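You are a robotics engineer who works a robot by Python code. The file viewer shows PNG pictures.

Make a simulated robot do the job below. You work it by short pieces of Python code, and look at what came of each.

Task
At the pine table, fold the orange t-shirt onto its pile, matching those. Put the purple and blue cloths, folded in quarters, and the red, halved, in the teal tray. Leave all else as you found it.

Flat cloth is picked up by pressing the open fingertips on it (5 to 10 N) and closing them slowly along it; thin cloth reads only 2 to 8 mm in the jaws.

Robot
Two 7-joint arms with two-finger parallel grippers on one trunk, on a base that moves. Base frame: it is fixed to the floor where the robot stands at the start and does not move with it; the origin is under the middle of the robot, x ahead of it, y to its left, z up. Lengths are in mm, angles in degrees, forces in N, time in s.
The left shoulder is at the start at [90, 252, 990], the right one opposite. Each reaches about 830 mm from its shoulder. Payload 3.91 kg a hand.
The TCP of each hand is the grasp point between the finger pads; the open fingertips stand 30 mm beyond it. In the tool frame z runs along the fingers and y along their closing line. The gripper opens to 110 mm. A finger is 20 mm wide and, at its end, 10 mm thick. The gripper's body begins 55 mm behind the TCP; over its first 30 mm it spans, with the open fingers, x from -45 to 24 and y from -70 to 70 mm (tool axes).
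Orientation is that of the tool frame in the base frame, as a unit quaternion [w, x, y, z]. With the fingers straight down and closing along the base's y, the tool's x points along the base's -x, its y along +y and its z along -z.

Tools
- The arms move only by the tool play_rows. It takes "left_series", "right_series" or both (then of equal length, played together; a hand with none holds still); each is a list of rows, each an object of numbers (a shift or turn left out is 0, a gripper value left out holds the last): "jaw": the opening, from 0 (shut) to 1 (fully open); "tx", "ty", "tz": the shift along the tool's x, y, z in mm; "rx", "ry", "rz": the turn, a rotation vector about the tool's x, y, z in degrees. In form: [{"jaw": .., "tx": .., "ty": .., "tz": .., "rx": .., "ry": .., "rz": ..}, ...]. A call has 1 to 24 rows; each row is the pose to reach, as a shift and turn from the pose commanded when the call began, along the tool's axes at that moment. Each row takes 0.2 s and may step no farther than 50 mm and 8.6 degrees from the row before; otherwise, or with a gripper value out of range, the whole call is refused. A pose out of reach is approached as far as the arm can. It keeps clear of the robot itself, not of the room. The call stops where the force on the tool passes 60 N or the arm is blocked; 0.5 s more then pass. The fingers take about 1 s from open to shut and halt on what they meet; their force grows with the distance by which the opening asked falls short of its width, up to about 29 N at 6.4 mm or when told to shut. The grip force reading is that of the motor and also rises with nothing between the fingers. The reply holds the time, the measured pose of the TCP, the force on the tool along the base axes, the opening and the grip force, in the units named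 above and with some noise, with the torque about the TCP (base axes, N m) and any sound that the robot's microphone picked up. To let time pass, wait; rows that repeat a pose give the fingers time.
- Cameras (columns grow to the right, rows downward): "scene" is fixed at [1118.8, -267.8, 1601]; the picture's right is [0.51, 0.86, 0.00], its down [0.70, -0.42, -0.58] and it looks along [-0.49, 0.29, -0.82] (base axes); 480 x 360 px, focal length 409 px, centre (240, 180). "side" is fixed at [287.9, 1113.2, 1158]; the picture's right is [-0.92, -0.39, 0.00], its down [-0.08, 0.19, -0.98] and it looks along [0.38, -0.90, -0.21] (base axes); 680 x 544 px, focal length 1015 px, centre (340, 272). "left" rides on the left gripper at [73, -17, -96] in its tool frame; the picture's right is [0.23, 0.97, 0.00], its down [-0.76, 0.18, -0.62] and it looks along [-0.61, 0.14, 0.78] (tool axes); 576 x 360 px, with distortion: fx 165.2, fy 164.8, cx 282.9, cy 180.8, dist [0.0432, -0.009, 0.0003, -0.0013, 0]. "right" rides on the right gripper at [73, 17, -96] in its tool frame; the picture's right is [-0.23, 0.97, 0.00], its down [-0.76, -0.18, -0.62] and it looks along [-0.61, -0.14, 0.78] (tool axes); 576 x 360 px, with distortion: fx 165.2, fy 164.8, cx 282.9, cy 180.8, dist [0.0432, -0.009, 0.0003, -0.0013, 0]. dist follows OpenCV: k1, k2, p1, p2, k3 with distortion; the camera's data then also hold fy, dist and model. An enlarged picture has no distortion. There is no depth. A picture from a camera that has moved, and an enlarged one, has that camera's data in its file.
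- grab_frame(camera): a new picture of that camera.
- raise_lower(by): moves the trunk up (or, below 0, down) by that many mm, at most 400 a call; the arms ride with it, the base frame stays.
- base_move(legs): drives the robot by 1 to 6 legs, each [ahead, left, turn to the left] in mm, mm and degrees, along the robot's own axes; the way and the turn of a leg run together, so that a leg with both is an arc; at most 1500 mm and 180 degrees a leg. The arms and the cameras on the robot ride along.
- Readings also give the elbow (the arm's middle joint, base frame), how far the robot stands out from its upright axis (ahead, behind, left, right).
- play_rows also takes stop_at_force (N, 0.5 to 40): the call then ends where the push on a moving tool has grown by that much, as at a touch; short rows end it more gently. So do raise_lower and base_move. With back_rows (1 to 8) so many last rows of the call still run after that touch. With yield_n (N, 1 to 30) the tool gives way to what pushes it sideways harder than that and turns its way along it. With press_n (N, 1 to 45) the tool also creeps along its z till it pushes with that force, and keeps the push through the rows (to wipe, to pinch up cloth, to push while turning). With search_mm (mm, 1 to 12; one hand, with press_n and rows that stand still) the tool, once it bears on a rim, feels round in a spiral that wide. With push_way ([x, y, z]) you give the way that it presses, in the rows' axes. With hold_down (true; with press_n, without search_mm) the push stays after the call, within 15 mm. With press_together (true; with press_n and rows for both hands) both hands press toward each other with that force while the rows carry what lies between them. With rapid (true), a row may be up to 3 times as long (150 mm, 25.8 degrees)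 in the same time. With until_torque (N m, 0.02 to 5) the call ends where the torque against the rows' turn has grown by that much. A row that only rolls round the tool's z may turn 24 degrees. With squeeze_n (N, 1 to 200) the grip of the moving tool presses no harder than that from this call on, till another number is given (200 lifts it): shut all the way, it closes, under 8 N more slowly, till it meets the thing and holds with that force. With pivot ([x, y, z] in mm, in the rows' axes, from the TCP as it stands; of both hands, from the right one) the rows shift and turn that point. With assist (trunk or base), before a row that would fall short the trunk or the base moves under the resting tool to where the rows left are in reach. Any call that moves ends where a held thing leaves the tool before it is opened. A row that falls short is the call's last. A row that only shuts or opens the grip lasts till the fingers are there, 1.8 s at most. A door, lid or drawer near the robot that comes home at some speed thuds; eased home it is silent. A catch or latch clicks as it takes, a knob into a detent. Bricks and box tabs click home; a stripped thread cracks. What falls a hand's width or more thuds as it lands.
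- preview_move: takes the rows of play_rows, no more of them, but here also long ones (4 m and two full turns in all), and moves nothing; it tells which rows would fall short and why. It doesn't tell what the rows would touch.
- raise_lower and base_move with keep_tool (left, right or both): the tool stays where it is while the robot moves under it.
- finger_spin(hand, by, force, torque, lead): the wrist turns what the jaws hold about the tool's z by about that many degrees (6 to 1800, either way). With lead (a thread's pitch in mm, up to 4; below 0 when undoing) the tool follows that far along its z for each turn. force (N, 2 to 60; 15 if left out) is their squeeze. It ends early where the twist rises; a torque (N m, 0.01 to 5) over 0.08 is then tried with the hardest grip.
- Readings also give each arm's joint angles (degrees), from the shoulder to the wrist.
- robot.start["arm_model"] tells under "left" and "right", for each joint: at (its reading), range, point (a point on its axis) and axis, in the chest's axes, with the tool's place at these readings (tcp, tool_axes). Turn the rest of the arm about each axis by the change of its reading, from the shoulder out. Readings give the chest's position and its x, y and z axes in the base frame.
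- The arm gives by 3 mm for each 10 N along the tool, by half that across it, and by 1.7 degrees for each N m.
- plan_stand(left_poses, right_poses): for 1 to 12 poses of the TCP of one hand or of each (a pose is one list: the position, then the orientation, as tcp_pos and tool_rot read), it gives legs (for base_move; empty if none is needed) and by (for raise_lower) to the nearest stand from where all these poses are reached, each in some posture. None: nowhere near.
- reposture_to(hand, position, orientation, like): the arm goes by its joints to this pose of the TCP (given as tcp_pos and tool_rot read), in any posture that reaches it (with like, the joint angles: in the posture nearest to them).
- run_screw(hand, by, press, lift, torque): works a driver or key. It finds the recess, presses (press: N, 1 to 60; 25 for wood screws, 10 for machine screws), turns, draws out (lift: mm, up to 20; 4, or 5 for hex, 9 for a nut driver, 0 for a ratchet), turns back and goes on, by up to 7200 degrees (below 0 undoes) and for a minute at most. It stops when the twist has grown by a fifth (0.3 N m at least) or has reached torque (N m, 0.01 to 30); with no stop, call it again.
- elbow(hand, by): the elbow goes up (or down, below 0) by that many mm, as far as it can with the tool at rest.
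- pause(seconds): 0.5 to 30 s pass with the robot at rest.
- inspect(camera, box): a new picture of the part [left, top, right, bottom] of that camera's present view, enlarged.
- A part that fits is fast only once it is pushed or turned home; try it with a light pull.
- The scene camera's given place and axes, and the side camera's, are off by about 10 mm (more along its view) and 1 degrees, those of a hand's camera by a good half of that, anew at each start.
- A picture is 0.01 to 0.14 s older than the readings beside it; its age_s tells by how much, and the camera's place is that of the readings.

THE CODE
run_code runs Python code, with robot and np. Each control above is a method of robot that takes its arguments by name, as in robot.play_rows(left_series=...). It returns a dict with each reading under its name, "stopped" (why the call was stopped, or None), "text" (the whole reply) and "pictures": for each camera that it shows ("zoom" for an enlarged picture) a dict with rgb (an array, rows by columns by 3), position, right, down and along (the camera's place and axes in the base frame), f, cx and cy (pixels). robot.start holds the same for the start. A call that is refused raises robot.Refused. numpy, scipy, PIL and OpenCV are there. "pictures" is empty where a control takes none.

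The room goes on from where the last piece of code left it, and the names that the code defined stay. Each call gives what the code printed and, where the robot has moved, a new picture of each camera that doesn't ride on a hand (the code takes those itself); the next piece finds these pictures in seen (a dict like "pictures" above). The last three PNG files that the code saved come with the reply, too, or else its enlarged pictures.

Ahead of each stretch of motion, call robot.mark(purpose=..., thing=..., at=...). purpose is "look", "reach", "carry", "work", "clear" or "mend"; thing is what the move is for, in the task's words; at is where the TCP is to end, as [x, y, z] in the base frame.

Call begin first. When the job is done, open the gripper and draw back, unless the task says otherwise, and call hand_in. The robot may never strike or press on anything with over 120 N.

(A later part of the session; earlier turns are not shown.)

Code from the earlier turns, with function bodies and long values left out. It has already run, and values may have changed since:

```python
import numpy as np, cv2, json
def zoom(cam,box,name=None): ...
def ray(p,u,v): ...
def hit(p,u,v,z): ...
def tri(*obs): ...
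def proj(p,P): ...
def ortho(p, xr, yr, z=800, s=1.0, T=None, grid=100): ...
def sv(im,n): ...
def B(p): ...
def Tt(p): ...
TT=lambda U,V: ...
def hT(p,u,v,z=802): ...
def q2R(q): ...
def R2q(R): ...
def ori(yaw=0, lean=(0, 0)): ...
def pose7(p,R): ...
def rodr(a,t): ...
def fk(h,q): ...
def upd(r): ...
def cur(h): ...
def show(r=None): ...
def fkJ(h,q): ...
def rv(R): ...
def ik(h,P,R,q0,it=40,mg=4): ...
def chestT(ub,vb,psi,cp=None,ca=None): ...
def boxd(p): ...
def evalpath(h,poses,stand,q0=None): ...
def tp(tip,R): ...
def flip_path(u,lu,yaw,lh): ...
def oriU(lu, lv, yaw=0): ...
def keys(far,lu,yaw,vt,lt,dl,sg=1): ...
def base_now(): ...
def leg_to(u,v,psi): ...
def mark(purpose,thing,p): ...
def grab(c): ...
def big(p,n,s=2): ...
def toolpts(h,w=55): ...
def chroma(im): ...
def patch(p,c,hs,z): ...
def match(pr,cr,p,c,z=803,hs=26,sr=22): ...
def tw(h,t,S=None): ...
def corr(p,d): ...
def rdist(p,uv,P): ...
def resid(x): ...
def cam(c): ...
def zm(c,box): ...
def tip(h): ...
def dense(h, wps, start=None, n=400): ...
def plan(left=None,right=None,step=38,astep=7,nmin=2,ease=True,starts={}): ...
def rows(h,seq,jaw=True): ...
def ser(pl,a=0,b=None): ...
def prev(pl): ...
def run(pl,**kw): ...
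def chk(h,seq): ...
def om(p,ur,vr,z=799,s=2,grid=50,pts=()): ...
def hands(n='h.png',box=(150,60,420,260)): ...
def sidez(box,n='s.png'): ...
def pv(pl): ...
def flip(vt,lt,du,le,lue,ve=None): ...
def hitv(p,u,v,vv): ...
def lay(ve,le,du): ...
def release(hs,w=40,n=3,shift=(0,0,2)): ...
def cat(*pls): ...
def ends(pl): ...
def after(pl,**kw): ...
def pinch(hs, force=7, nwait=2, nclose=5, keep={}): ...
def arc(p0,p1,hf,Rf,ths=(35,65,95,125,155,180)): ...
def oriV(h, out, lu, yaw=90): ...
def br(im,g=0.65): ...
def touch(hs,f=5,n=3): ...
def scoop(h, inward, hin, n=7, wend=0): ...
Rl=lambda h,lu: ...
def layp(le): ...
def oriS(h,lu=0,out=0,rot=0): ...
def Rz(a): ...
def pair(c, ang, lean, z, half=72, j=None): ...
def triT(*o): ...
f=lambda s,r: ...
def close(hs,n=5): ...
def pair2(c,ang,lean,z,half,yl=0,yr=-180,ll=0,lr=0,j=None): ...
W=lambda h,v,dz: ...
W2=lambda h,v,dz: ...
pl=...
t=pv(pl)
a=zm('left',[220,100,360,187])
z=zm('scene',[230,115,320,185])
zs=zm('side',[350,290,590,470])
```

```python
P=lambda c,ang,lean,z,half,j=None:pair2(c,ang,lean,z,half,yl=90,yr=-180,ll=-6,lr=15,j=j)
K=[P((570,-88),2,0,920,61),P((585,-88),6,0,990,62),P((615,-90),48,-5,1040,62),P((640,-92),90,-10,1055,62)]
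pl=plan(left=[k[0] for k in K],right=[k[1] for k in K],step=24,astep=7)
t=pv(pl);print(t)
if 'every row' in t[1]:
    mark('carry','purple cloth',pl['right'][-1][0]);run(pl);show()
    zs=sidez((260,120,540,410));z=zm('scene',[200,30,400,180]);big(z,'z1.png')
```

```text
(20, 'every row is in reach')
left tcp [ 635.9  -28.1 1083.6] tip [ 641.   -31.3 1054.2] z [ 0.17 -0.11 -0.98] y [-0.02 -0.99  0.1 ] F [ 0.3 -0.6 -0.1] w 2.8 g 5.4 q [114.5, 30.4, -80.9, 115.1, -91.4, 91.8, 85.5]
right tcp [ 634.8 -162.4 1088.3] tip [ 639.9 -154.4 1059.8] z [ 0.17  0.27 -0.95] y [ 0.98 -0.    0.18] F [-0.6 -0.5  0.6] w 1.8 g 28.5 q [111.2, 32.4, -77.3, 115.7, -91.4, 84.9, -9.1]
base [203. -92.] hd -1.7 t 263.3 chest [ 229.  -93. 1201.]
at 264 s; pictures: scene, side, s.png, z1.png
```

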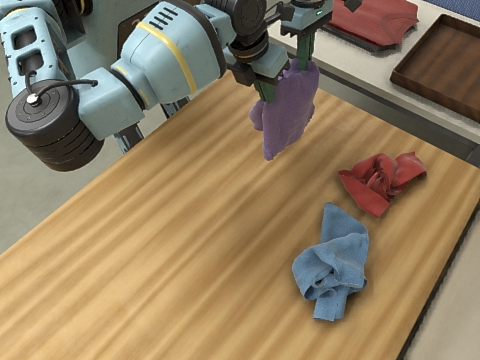

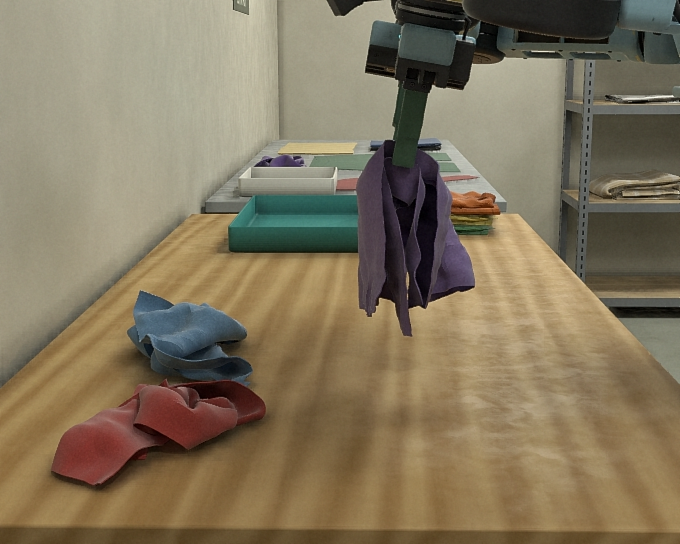

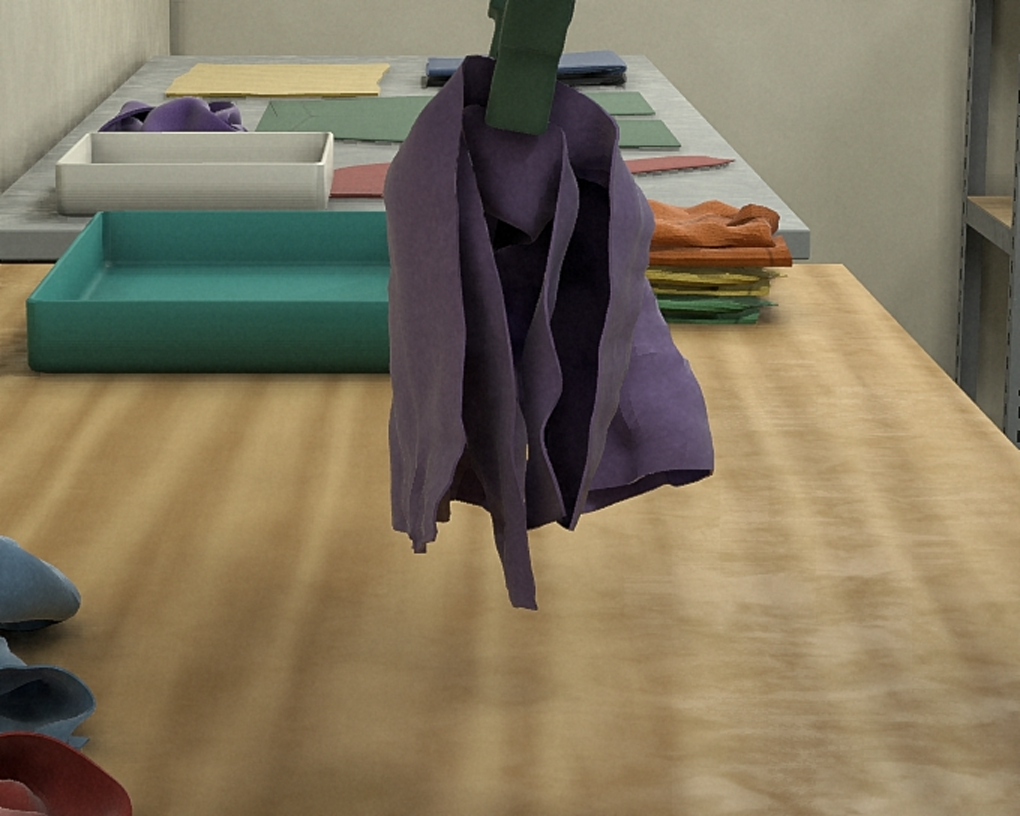

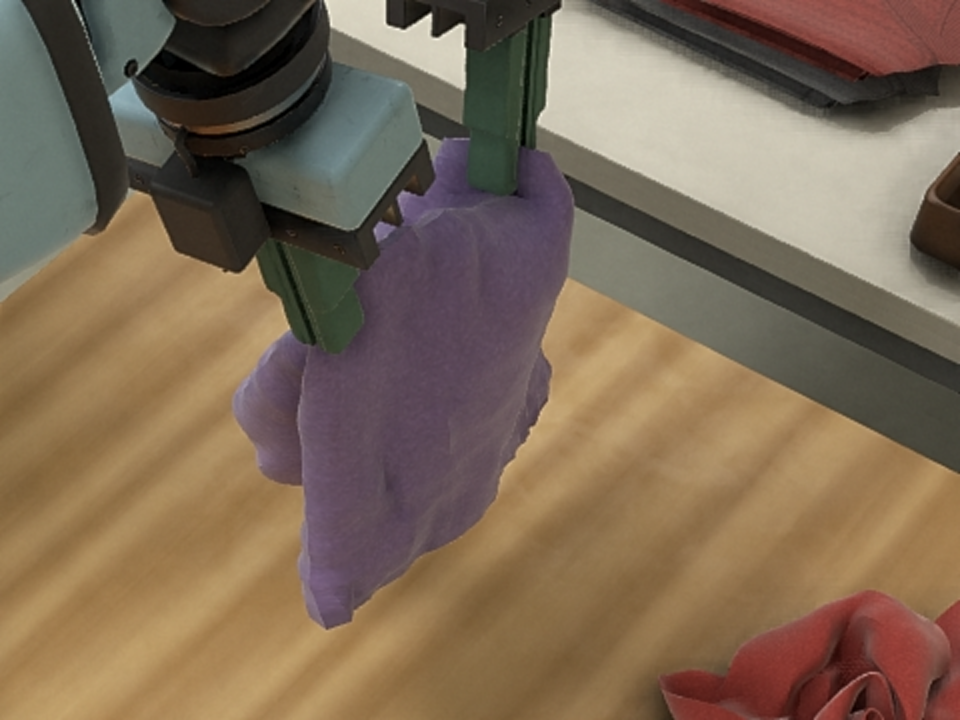

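```python
mark('carry','purple cloth',(730,-1070,1088))
r=upd(robot.base_move(legs=[leg_to(298,-1005,0)]));show(r)
a=cam('left');b=cam('right');sv(np.hstack([om(x,(620,1000),(-1360,-850),z=856,s=1.4) for x in(a,b)]),'o1.png');zs=sidez((220,70,440,260))
```

```text
left tcp [ 736.  -927.4 1083.4] tip [ 741.1 -930.4 1054. ] z [ 0.17 -0.1  -0.98] y [ 0.02 -0.99  0.1 ] F [ 0.3 -0.6  0.1] w 2.8 g 5.2 q [114.5, 30.5, -80.9, 115.2, -91.3, 91.8, 85.4]
right tcp [  740.9 -1062.7  1087.9] tip [  745.6 -1054.5  1059.4] z [ 0.16  0.27 -0.95] y [0.98 0.04 0.18] F [-0.6 -0.3  0.4] w 1.8 g 28.4 q [111.1, 32.5, -77.2, 115.6, -91.3, 84.8, -9.7]
base [  301. -1010.] hd 0.8 t 272.2 chest [  333. -1010.  1201.]
at 272 s; pictures: scene, side, o1.png, s.png
```

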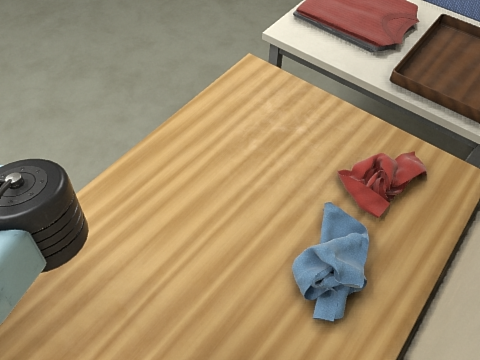

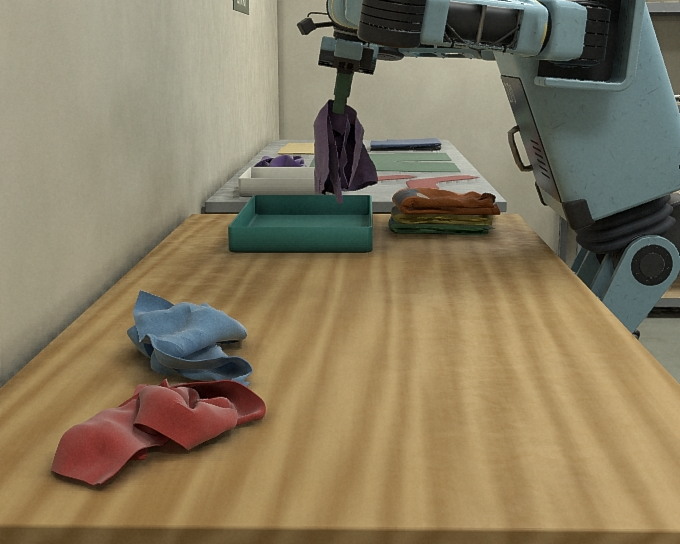

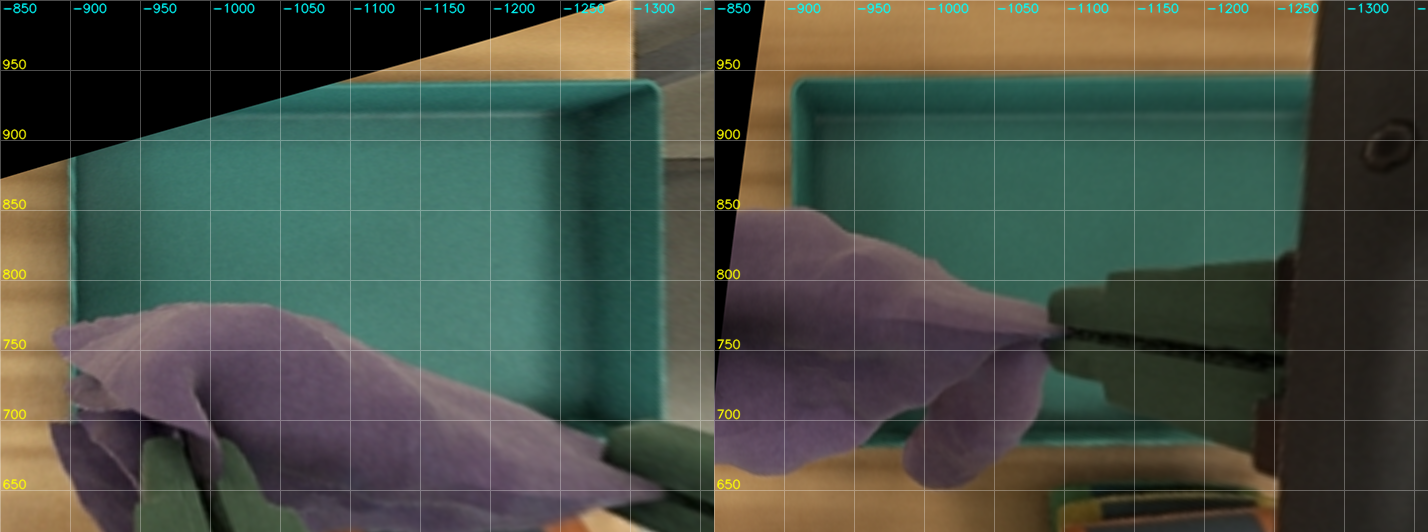

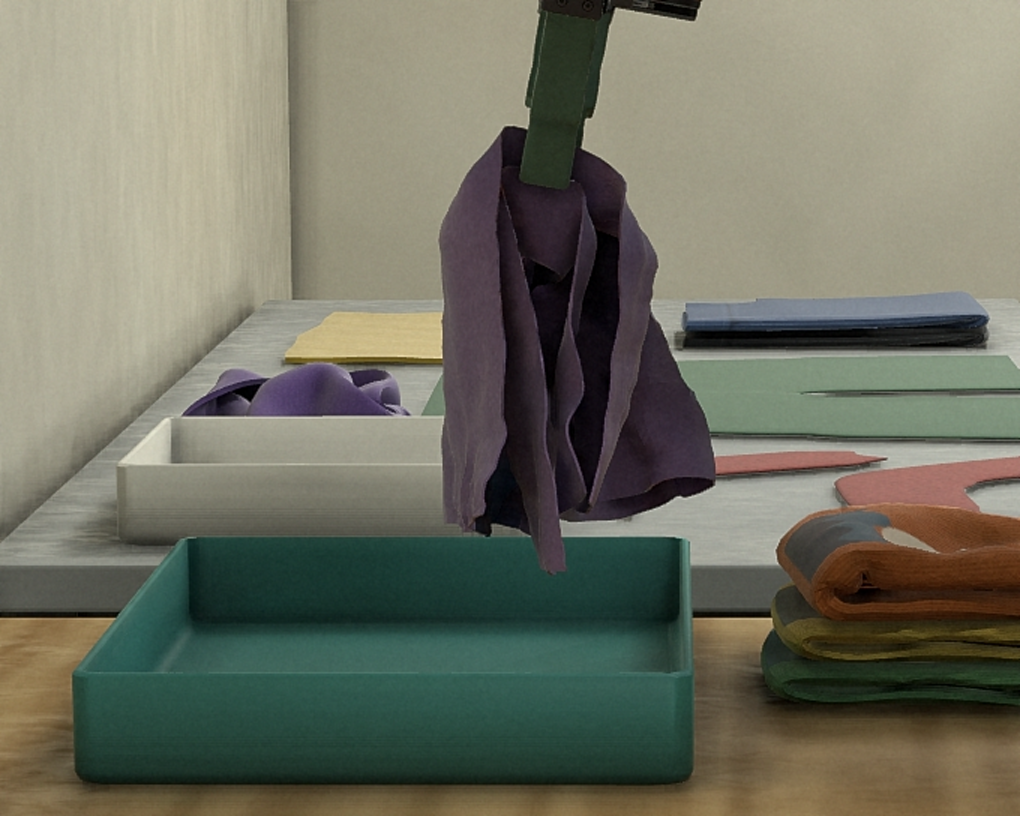

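```python
P=lambda c,lean,z,half=67,j=None:pair2(c,90,lean,z,half,yl=90,yr=-180,ll=-9,lr=11,j=j)
for le in(8,4,0):
    K=[P((700,-1030),-6,1030),P((690,-1032),-2,985),P((735,-1032),0,945),P((805,-1032),le*.5,890),P((870,-1032),le*.8,838),P((897,-1032),le,812)]
    pl=plan(left=[k[0] for k in K],right=[k[1] for k in K],step=18,astep=4)
    t=pv(pl);print(le,t)
    if 'every row' in t[1]:break
if 'every row' in t[1]:
    mark('carry','purple cloth',pl['right'][-1][0]);run(pl);show()
    a=cam('left');b=cam('right');sv(np.hstack([a['rgb'],b['rgb']]),'h.png');zs=sidez((220,160,400,265))
```

```text
8 (23, 'every row is in reach')
left tcp [ 900.4 -960.6  842. ] tip [ 896.4 -965.4  812.7] z [-0.13 -0.16 -0.98] y [ 0.02 -0.99  0.16] F [-0.3 -3.   1.8] w 3.2 g 5.6 q [93.1, 0.5, -86.5, 36.3, -90.8, 79.2, 33.8]
right tcp [  901.  -1104.2   848.8] tip [  896.8 -1098.3   819.7] z [-0.14  0.19 -0.97] y [ 0.99  0.   -0.14] F [-0.6  2.   5.1] w 1.8 g 27.9 q [92.8, 12.8, -85.4, 48.9, -89.3, 79.2, -54.4]
base [  301. -1010.] hd 0.8 t 277.5 chest [  331. -1009.  1201.]
at 277 s; pictures: scene, side, h.png, s.png
```

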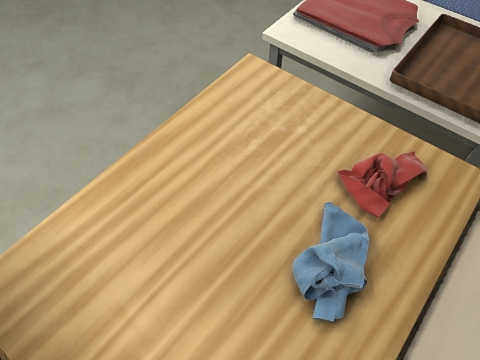

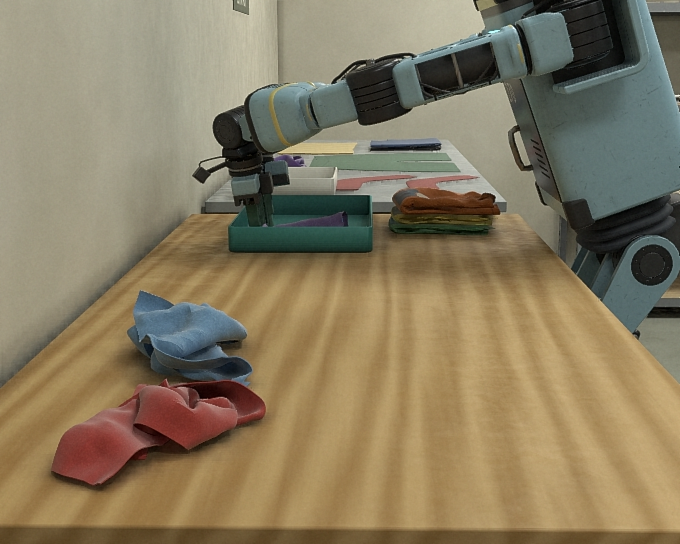

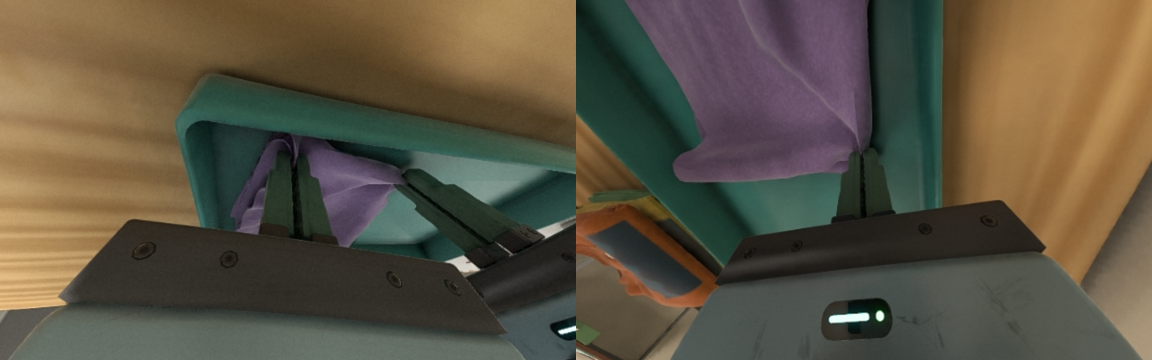

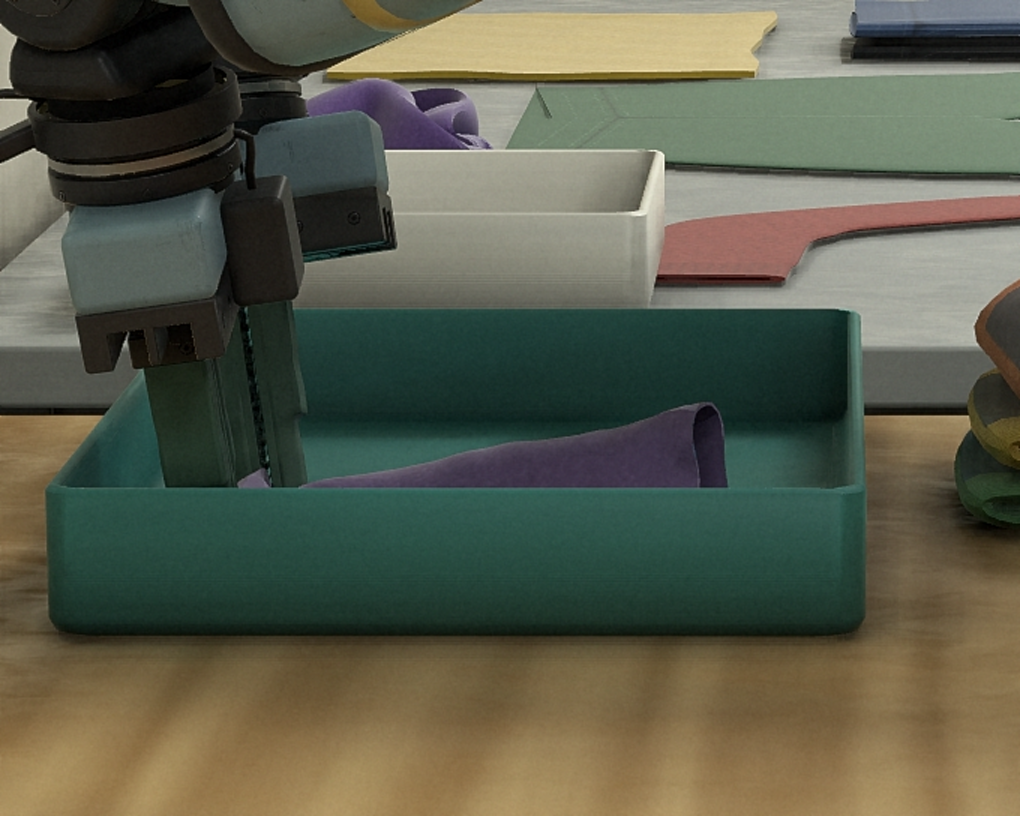

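```python
RL_=cur('left')[1];RR_=cur('right')[1]
pl=plan(left=[((897,-962,815),RL_,12),((899,-955,822),RL_,26),((890,-945,865),Rz(90)@oriU(-9,0,90),32),((830,-940,925),Rz(90)@oriU(-9,-6,90),36)],
        right=[((899,-1101,822),RR_,12),((903,-1106,829),RR_,26),((895,-1112,872),Rz(90)@oriU(11,0,-180),32),((830,-1140,930),Rz(90)@oriU(8,-6,-180),36)],step=20)
t=pv(pl);print(t)
if 'every row' in t[1]:
    mark('clear','purple cloth',pl['right'][-1][0]);run(pl);show()
    a=cam('left');b=cam('right');sv(br(np.hstack([om(x,(660,970),(-1200,-880),z=812,s=2.2) for x in(a,b)]),0.8),'o1.png');sv(np.hstack([a['rgb'],b['rgb']]),'h.png');zs=sidez((220,160,400,265))
```

```text
(10, 'every row is in reach')
left tcp [ 828.1 -936.   954.6] tip [ 831.1 -940.5  925.1] z [ 0.1  -0.15 -0.98] y [-0.01 -0.99  0.15] F [ 0.3 -0.6  0.6] w 35.6 g 0.0 q [102.5, 25.1, -88.3, 91.9, -98.9, 78.4, 66.1]
right tcp [  825.9 -1144.9   957. ] tip [  829.1 -1140.7   927.5] z [ 0.11  0.14 -0.98] y [0.99 0.   0.11] F [-0.7 -0.4  0.6] w 36.2 g 0.1 q [101.0, 36.4, -85.9, 98.6, -99.5, 79.9, -27.5]
base [  301. -1010.] hd 0.8 t 279.8 chest [  332. -1010.  1201.]
at 280 s; pictures: scene, side, o1.png, h.png, s.png
```

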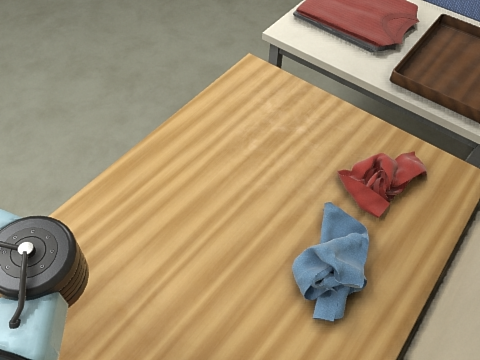

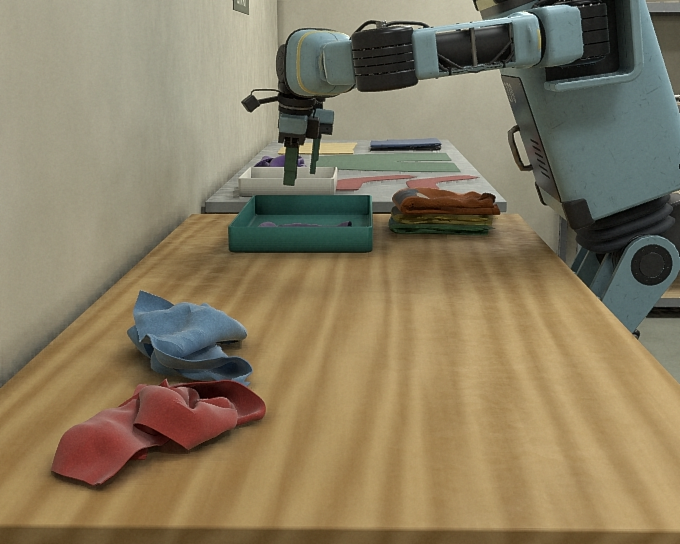

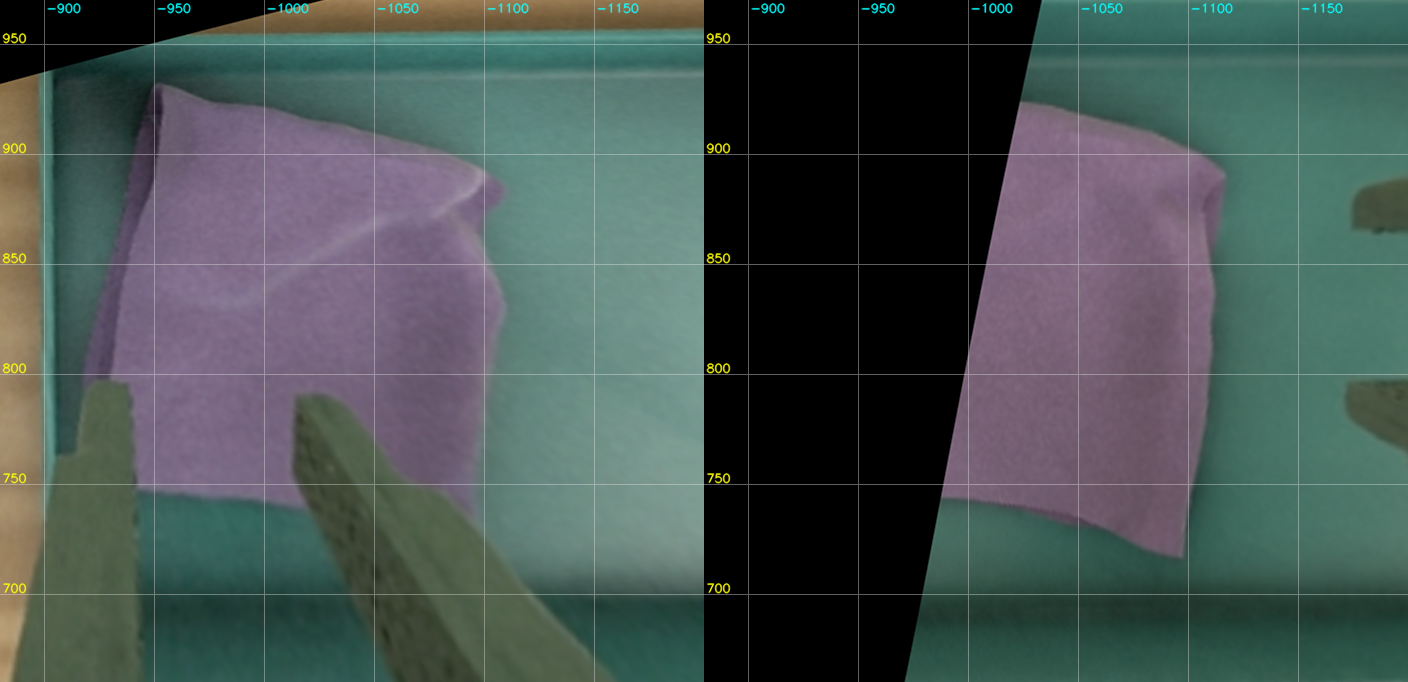

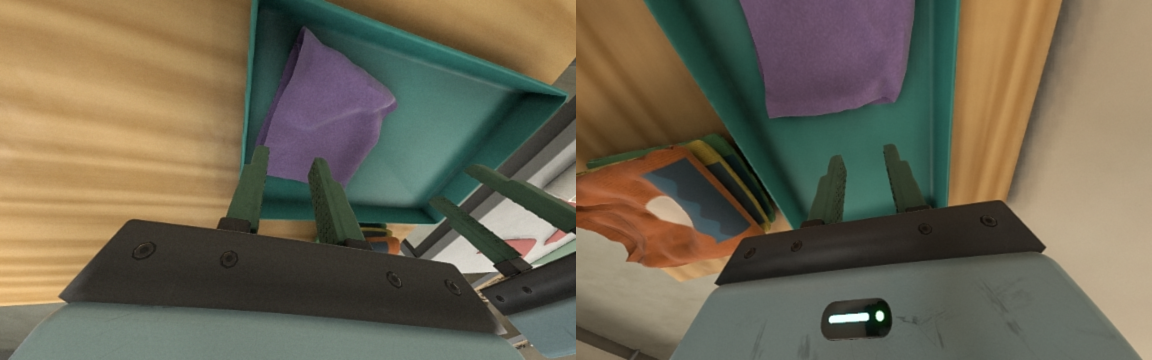

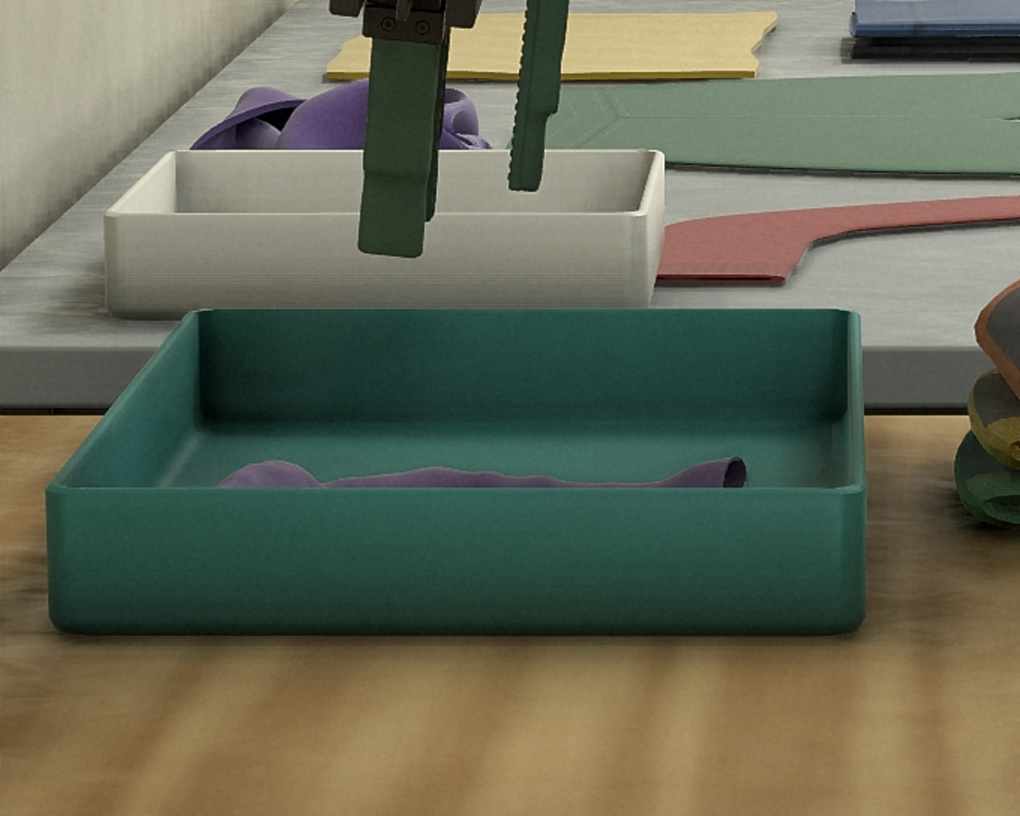

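```python
a=zm('left',[230,15,420,195]);b=zm('right',[150,0,360,130]);sv(br(cv2.resize(np.hstack([a['rgb'][:356],b['rgb'][:356]]),None,fx=1.4,fy=1.4,interpolation=cv2.INTER_CUBIC),0.65),'h.png')
a=zm('left',[245,20,325,160]);sv(br(cv2.resize(a['rgb'],None,fx=2,fy=2,interpolation=cv2.INTER_CUBIC),0.6),'z1.png')
```

```text
at 280 s; pictures: h.png, z1.png
```

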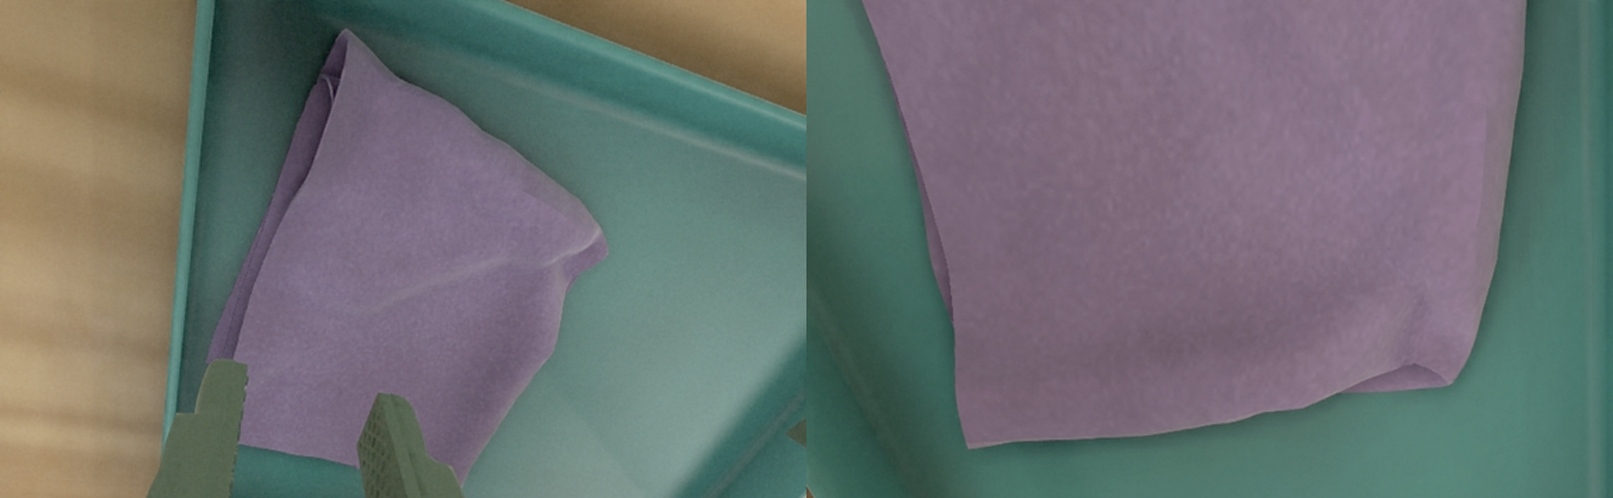

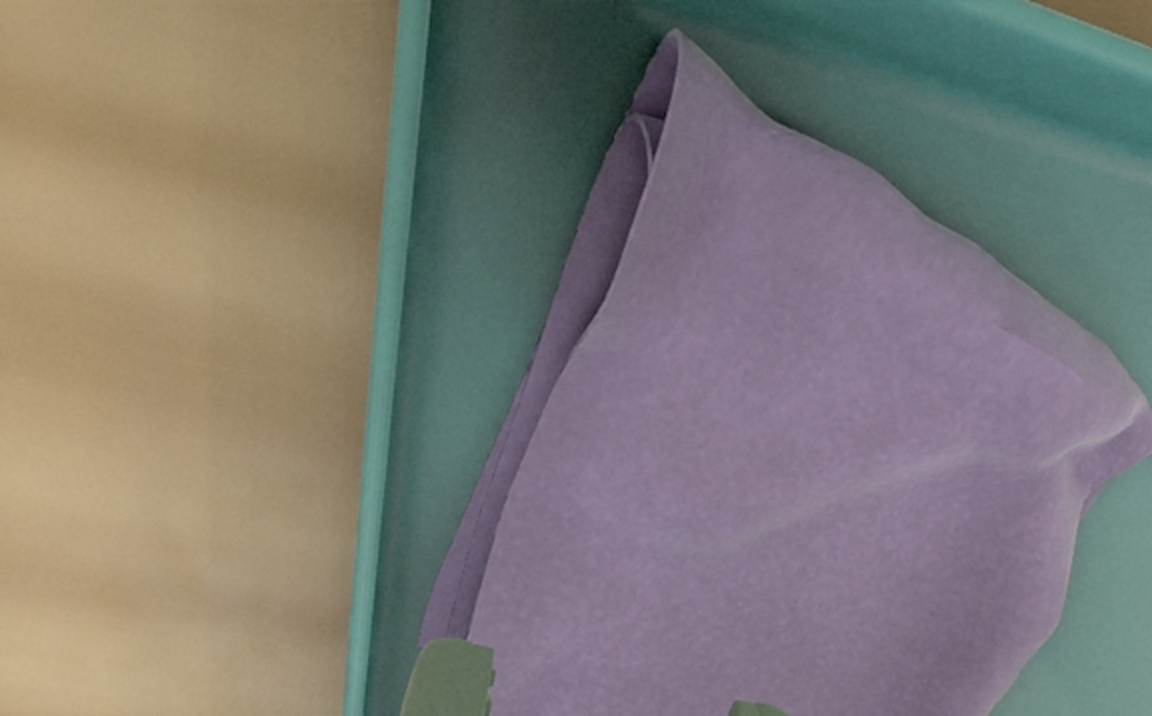

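```python
zb=zm('scene',[260,195,400,330]);zr=zm('scene',[325,135,440,225]);sb=zm('side',[115,280,265,400]);sr=zm('side',[40,360,280,500])
up=lambda z:cv2.resize(z['rgb'],None,fx=2,fy=2,interpolation=cv2.INTER_CUBIC)
sv(np.hstack([up(zb),cv2.resize(sb['rgb'],(900,720),interpolation=cv2.INTER_CUBIC)]),'z1.png');sv(br(np.hstack([up(zr),cv2.resize(sr['rgb'],(900,720),interpolation=cv2.INTER_CUBIC)]),0.8),'z2.png')
```

```text
at 280 s; pictures: z1.png, z2.png
```

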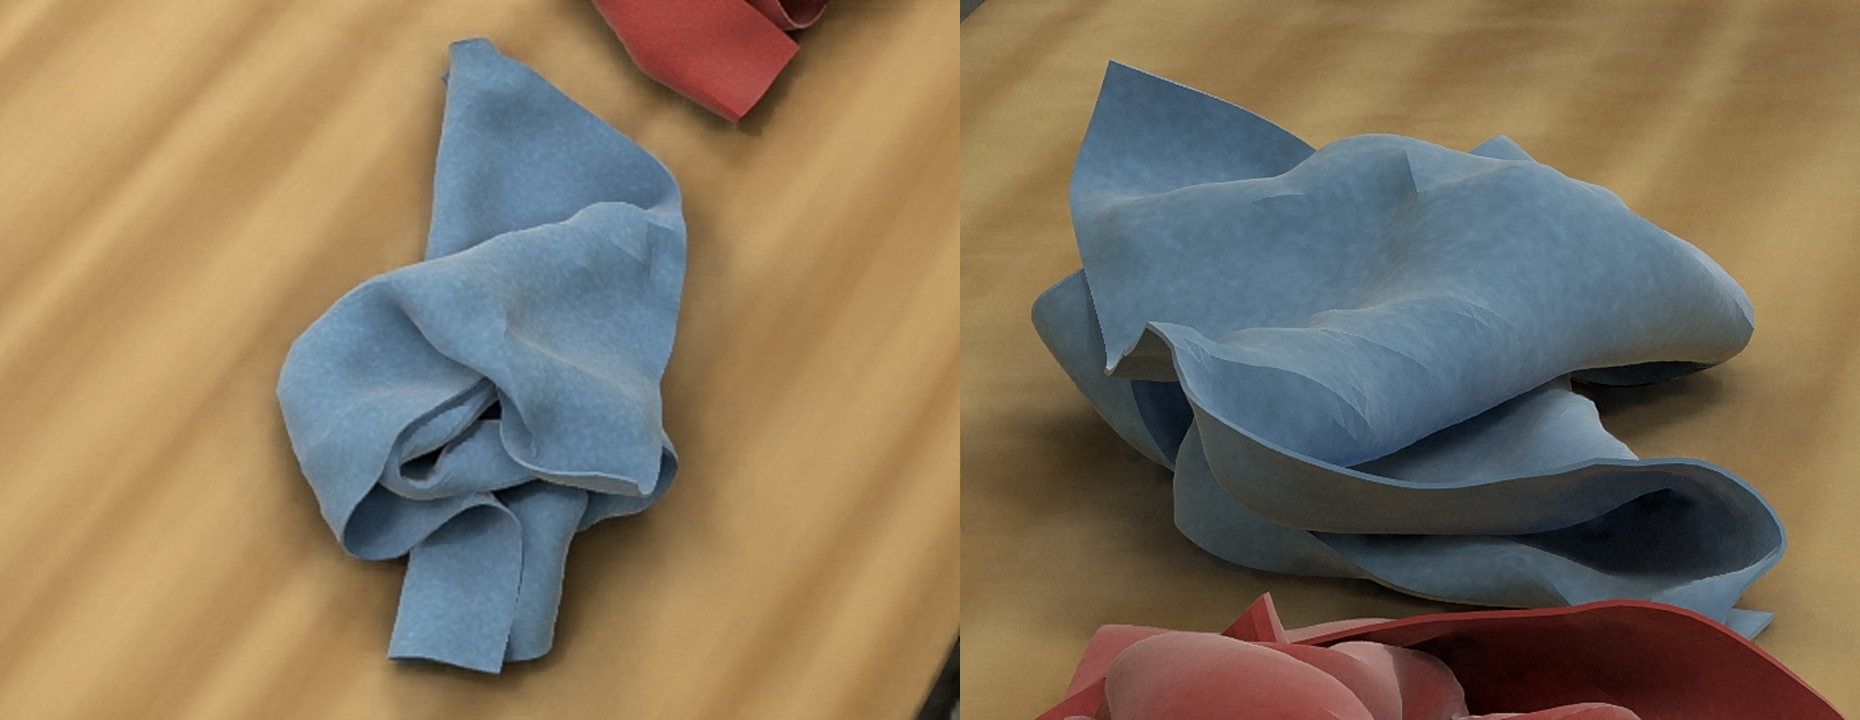

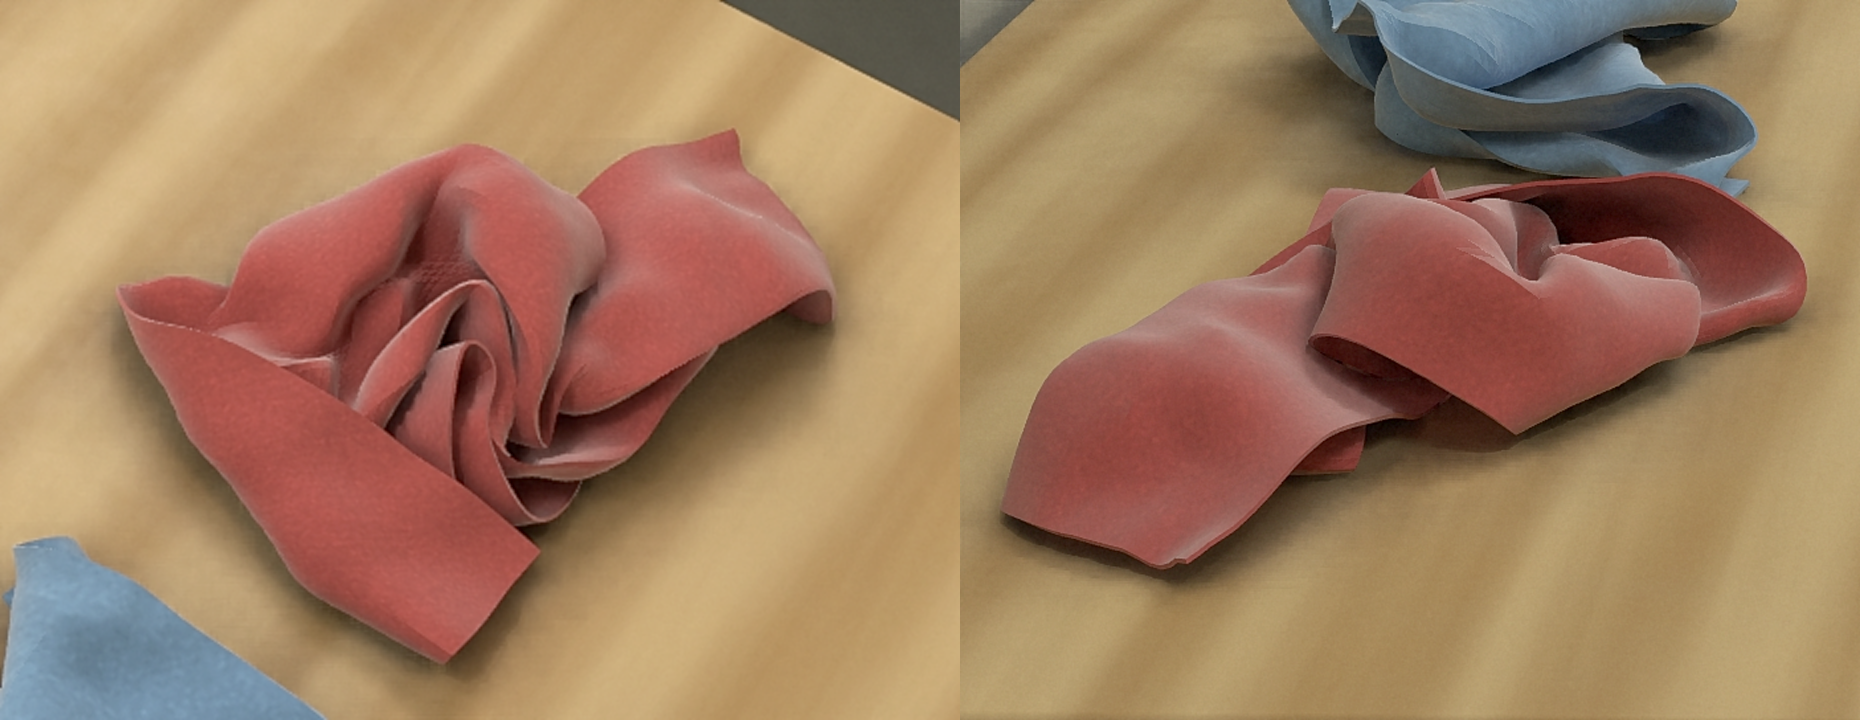

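```python
g=lambda s,d:triT((zb,s[0]/2,s[1]/2),(sb,(d[0]-960)*680/900,d[1]*544/720))
print('C1',g((646,491),(1110,60)),'edge L',g((660,432),(1070,200)),'edge R',g((540,474),(1300,142)),g((590,482),(1200,98)))
print('C2',hT(zb,250,336,825),'C3',g((443,78),(1772,613)))
```

```text
C1 (array([ 963., -283.,  867.]), [3.2, 3.2]) edge L (array([ 960., -248.,  846.]), [0.7, 0.7]) edge R (array([ 928., -292.,  847.]), [5.4, 5.4]) (array([ 946., -288.,  858.]), [3.4, 3.4])
C2 [ 959. -353.  825.] C3 (array([ 806., -139.,  796.]), [1.4, 1.4])
at 280 s; pictures: none, as the robot has not moved
```

```python
mark('reach','blue cloth',(950,-285,905))
r=upd(robot.base_move(legs=[leg_to(302,-545,0)]));show(r)
Rb=Rz(52)@oriU(16,0,0)
pl=plan(left=[((880,-380,925),Rz(110)@oriU(6,0,0),44),((950,-290,895),Rb,52)],right=[((730,-690,935),oriS('right',4,14),40),((650,-680,950),oriS('right',0,25),44)],astep=7.5)
t=pv(pl);print(t)
if 'every row' in t[1]:
    run(pl);show()
    a=zm('left',[170,40,400,220]);sb=zm('side',[85,240,245,368]);zb=zm('scene',[300,250,400,325])
    sv(np.hstack([cv2.resize(a['rgb'],None,fx=1.5,fy=1.5,interpolation=cv2.INTER_CUBIC)[:536],sb['rgb'][:536]]),'h.png')
```

```text
left tcp [ 827.4 -472.5  954.5] tip [ 830.3 -477.   925. ] z [ 0.1  -0.15 -0.98] y [-0.02 -0.99  0.15] F [ 0.3 -0.3  0.4] w 35.6 g 0.1 q [102.5, 25.1, -88.3, 91.9, -98.9, 78.4, 66.1]
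right tcp [ 824.6 -681.3  957.2] tip [ 827.8 -677.2  927.6] z [ 0.11  0.13 -0.99] y [ 0.99 -0.01  0.11] F [-0.5 -0.4  0.5] w 36.2 g 0.1 q [101.0, 36.3, -85.9, 98.5, -99.5, 79.9, -27.6]
base [ 304. -543.] hd 0.4 t 284.2 chest [ 331. -542. 1201.]
(19, 'every row is in reach')
left tcp [ 945.3 -298.2  924.3] tip [ 950.5 -291.6  895.5] z [ 0.17  0.22 -0.96] y [-0.79  0.62  0.  ] F [ 0.2 -0.6  0.4] w 50.4 g 0.1 q [106.6, 25.3, -99.6, 64.6, -104.9, 79.2, -85.9]
right tcp [ 649.3 -694.3  977.1] tip [ 649.2 -681.6  949.9] z [-0.    0.42 -0.91] y [ 1.  0. -0.] F [-0.5 -0.2  1.3] w 42.2 g 0.0 q [93.6, 59.1, -80.7, 134.9, -93.1, 68.1, -15.8]
base [ 304. -544.] hd 0.4 t 288.6 chest [ 332. -544. 1201.]
at 289 s; pictures: scene, side, h.png
```

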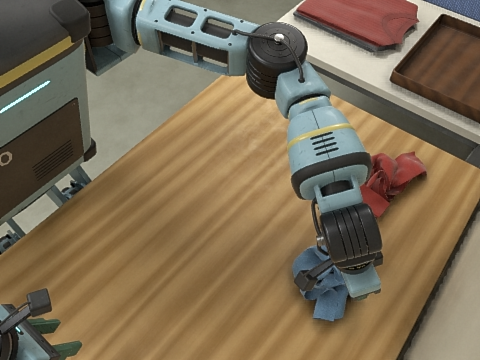

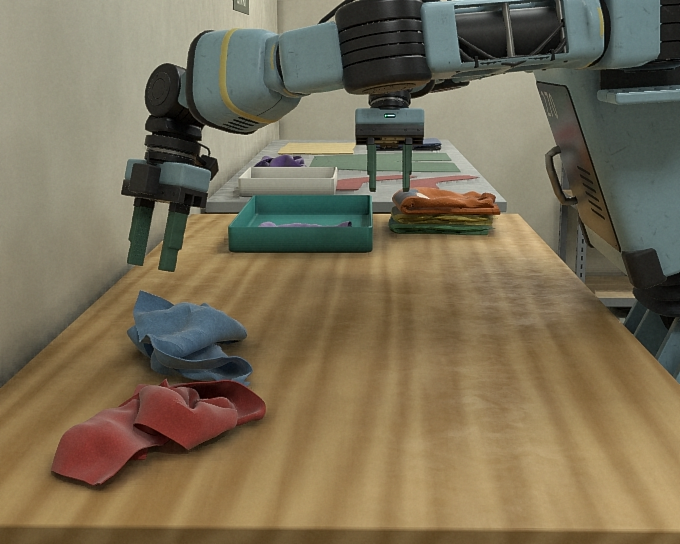

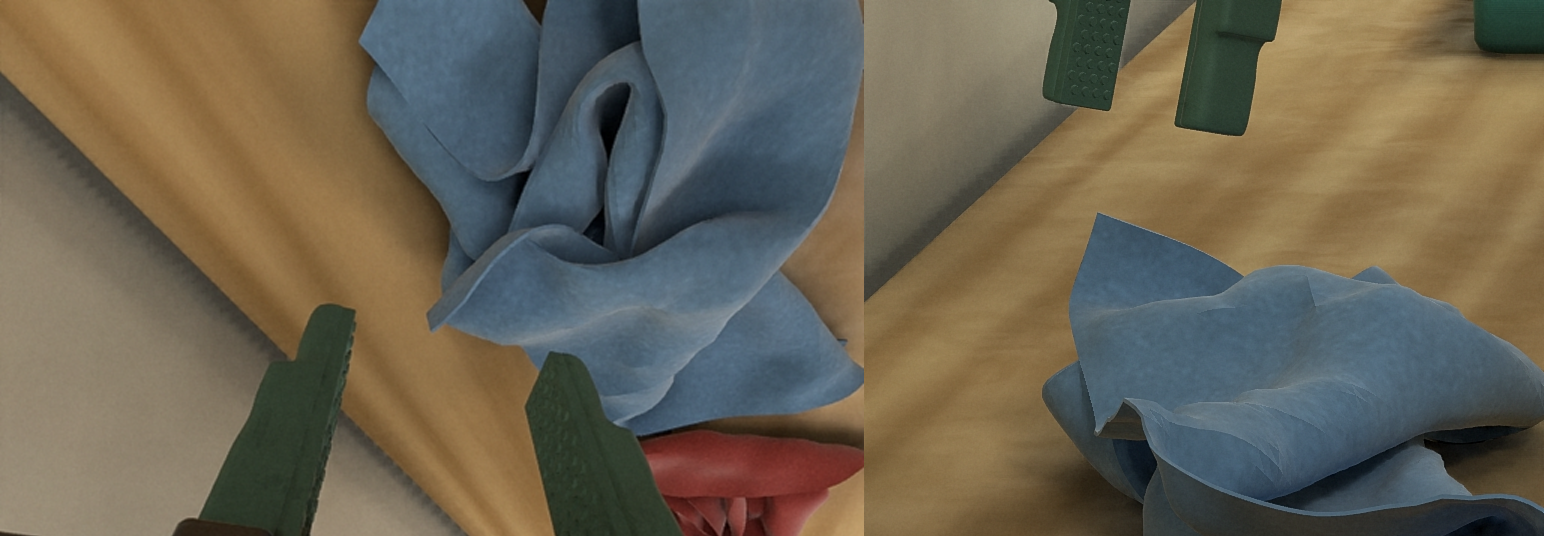

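```python
C1,e=triT((a,430/1.5,329/1.5),(sb,1098-864,213));print(C1,e)
p,R=cur('left');print('in tool',(R.T@(C1-tip('left'))).round(1))
y=R[:,1]*np.sign(R[:,1]@np.array([-1,0,0.]))   # toward the inner finger
tgt=C1+R[:,2]*27+y*2;print(tgt)
run(plan(left=[(tgt,R,52)],step=16))
p,R=cur('left')
run({'left':[(p+y*(52-max(w,6))/2*0.8,R,w) for w in(40,28,16,0,0,0)]});show()
a=zm('left',[220,90,370,185]);sb=zm('side',[95,260,225,364]);sv(np.hstack([cv2.resize(a['rgb'],None,fx=1.5,fy=1.5,interpolation=cv2.INTER_CUBIC)[:536],sb['rgb'][:536]]),'h.png')
```

```text
[ 961. -282.  868.] [2.1, 2.1]
in tool [-5.7 -2.3 30.3]
[ 964.09823281 -274.80120085  842.08517327]
left tcp [ 944.2 -269.8  870.7] tip [ 949.4 -263.1  841.9] z [ 0.17  0.22 -0.96] y [-0.79  0.62  0.  ] F [ 0.3 -0.8  0.5] w 1.8 g 28.6 q [101.7, 26.6, -100.8, 61.6, -107.0, 73.3, -87.9]
right tcp [ 649.4 -694.4  977. ] tip [ 649.4 -681.7  949.8] z [-0.    0.42 -0.91] y [1. 0. 0.] F [-0.4 -0.3  1.3] w 42.2 g 0.1 q [93.6, 59.0, -80.7, 134.9, -93.1, 68.2, -15.9]
base [ 304. -544.] hd 0.4 t 291.3 chest [ 332. -544. 1201.]
at 291 s; pictures: scene, side, h.png
```

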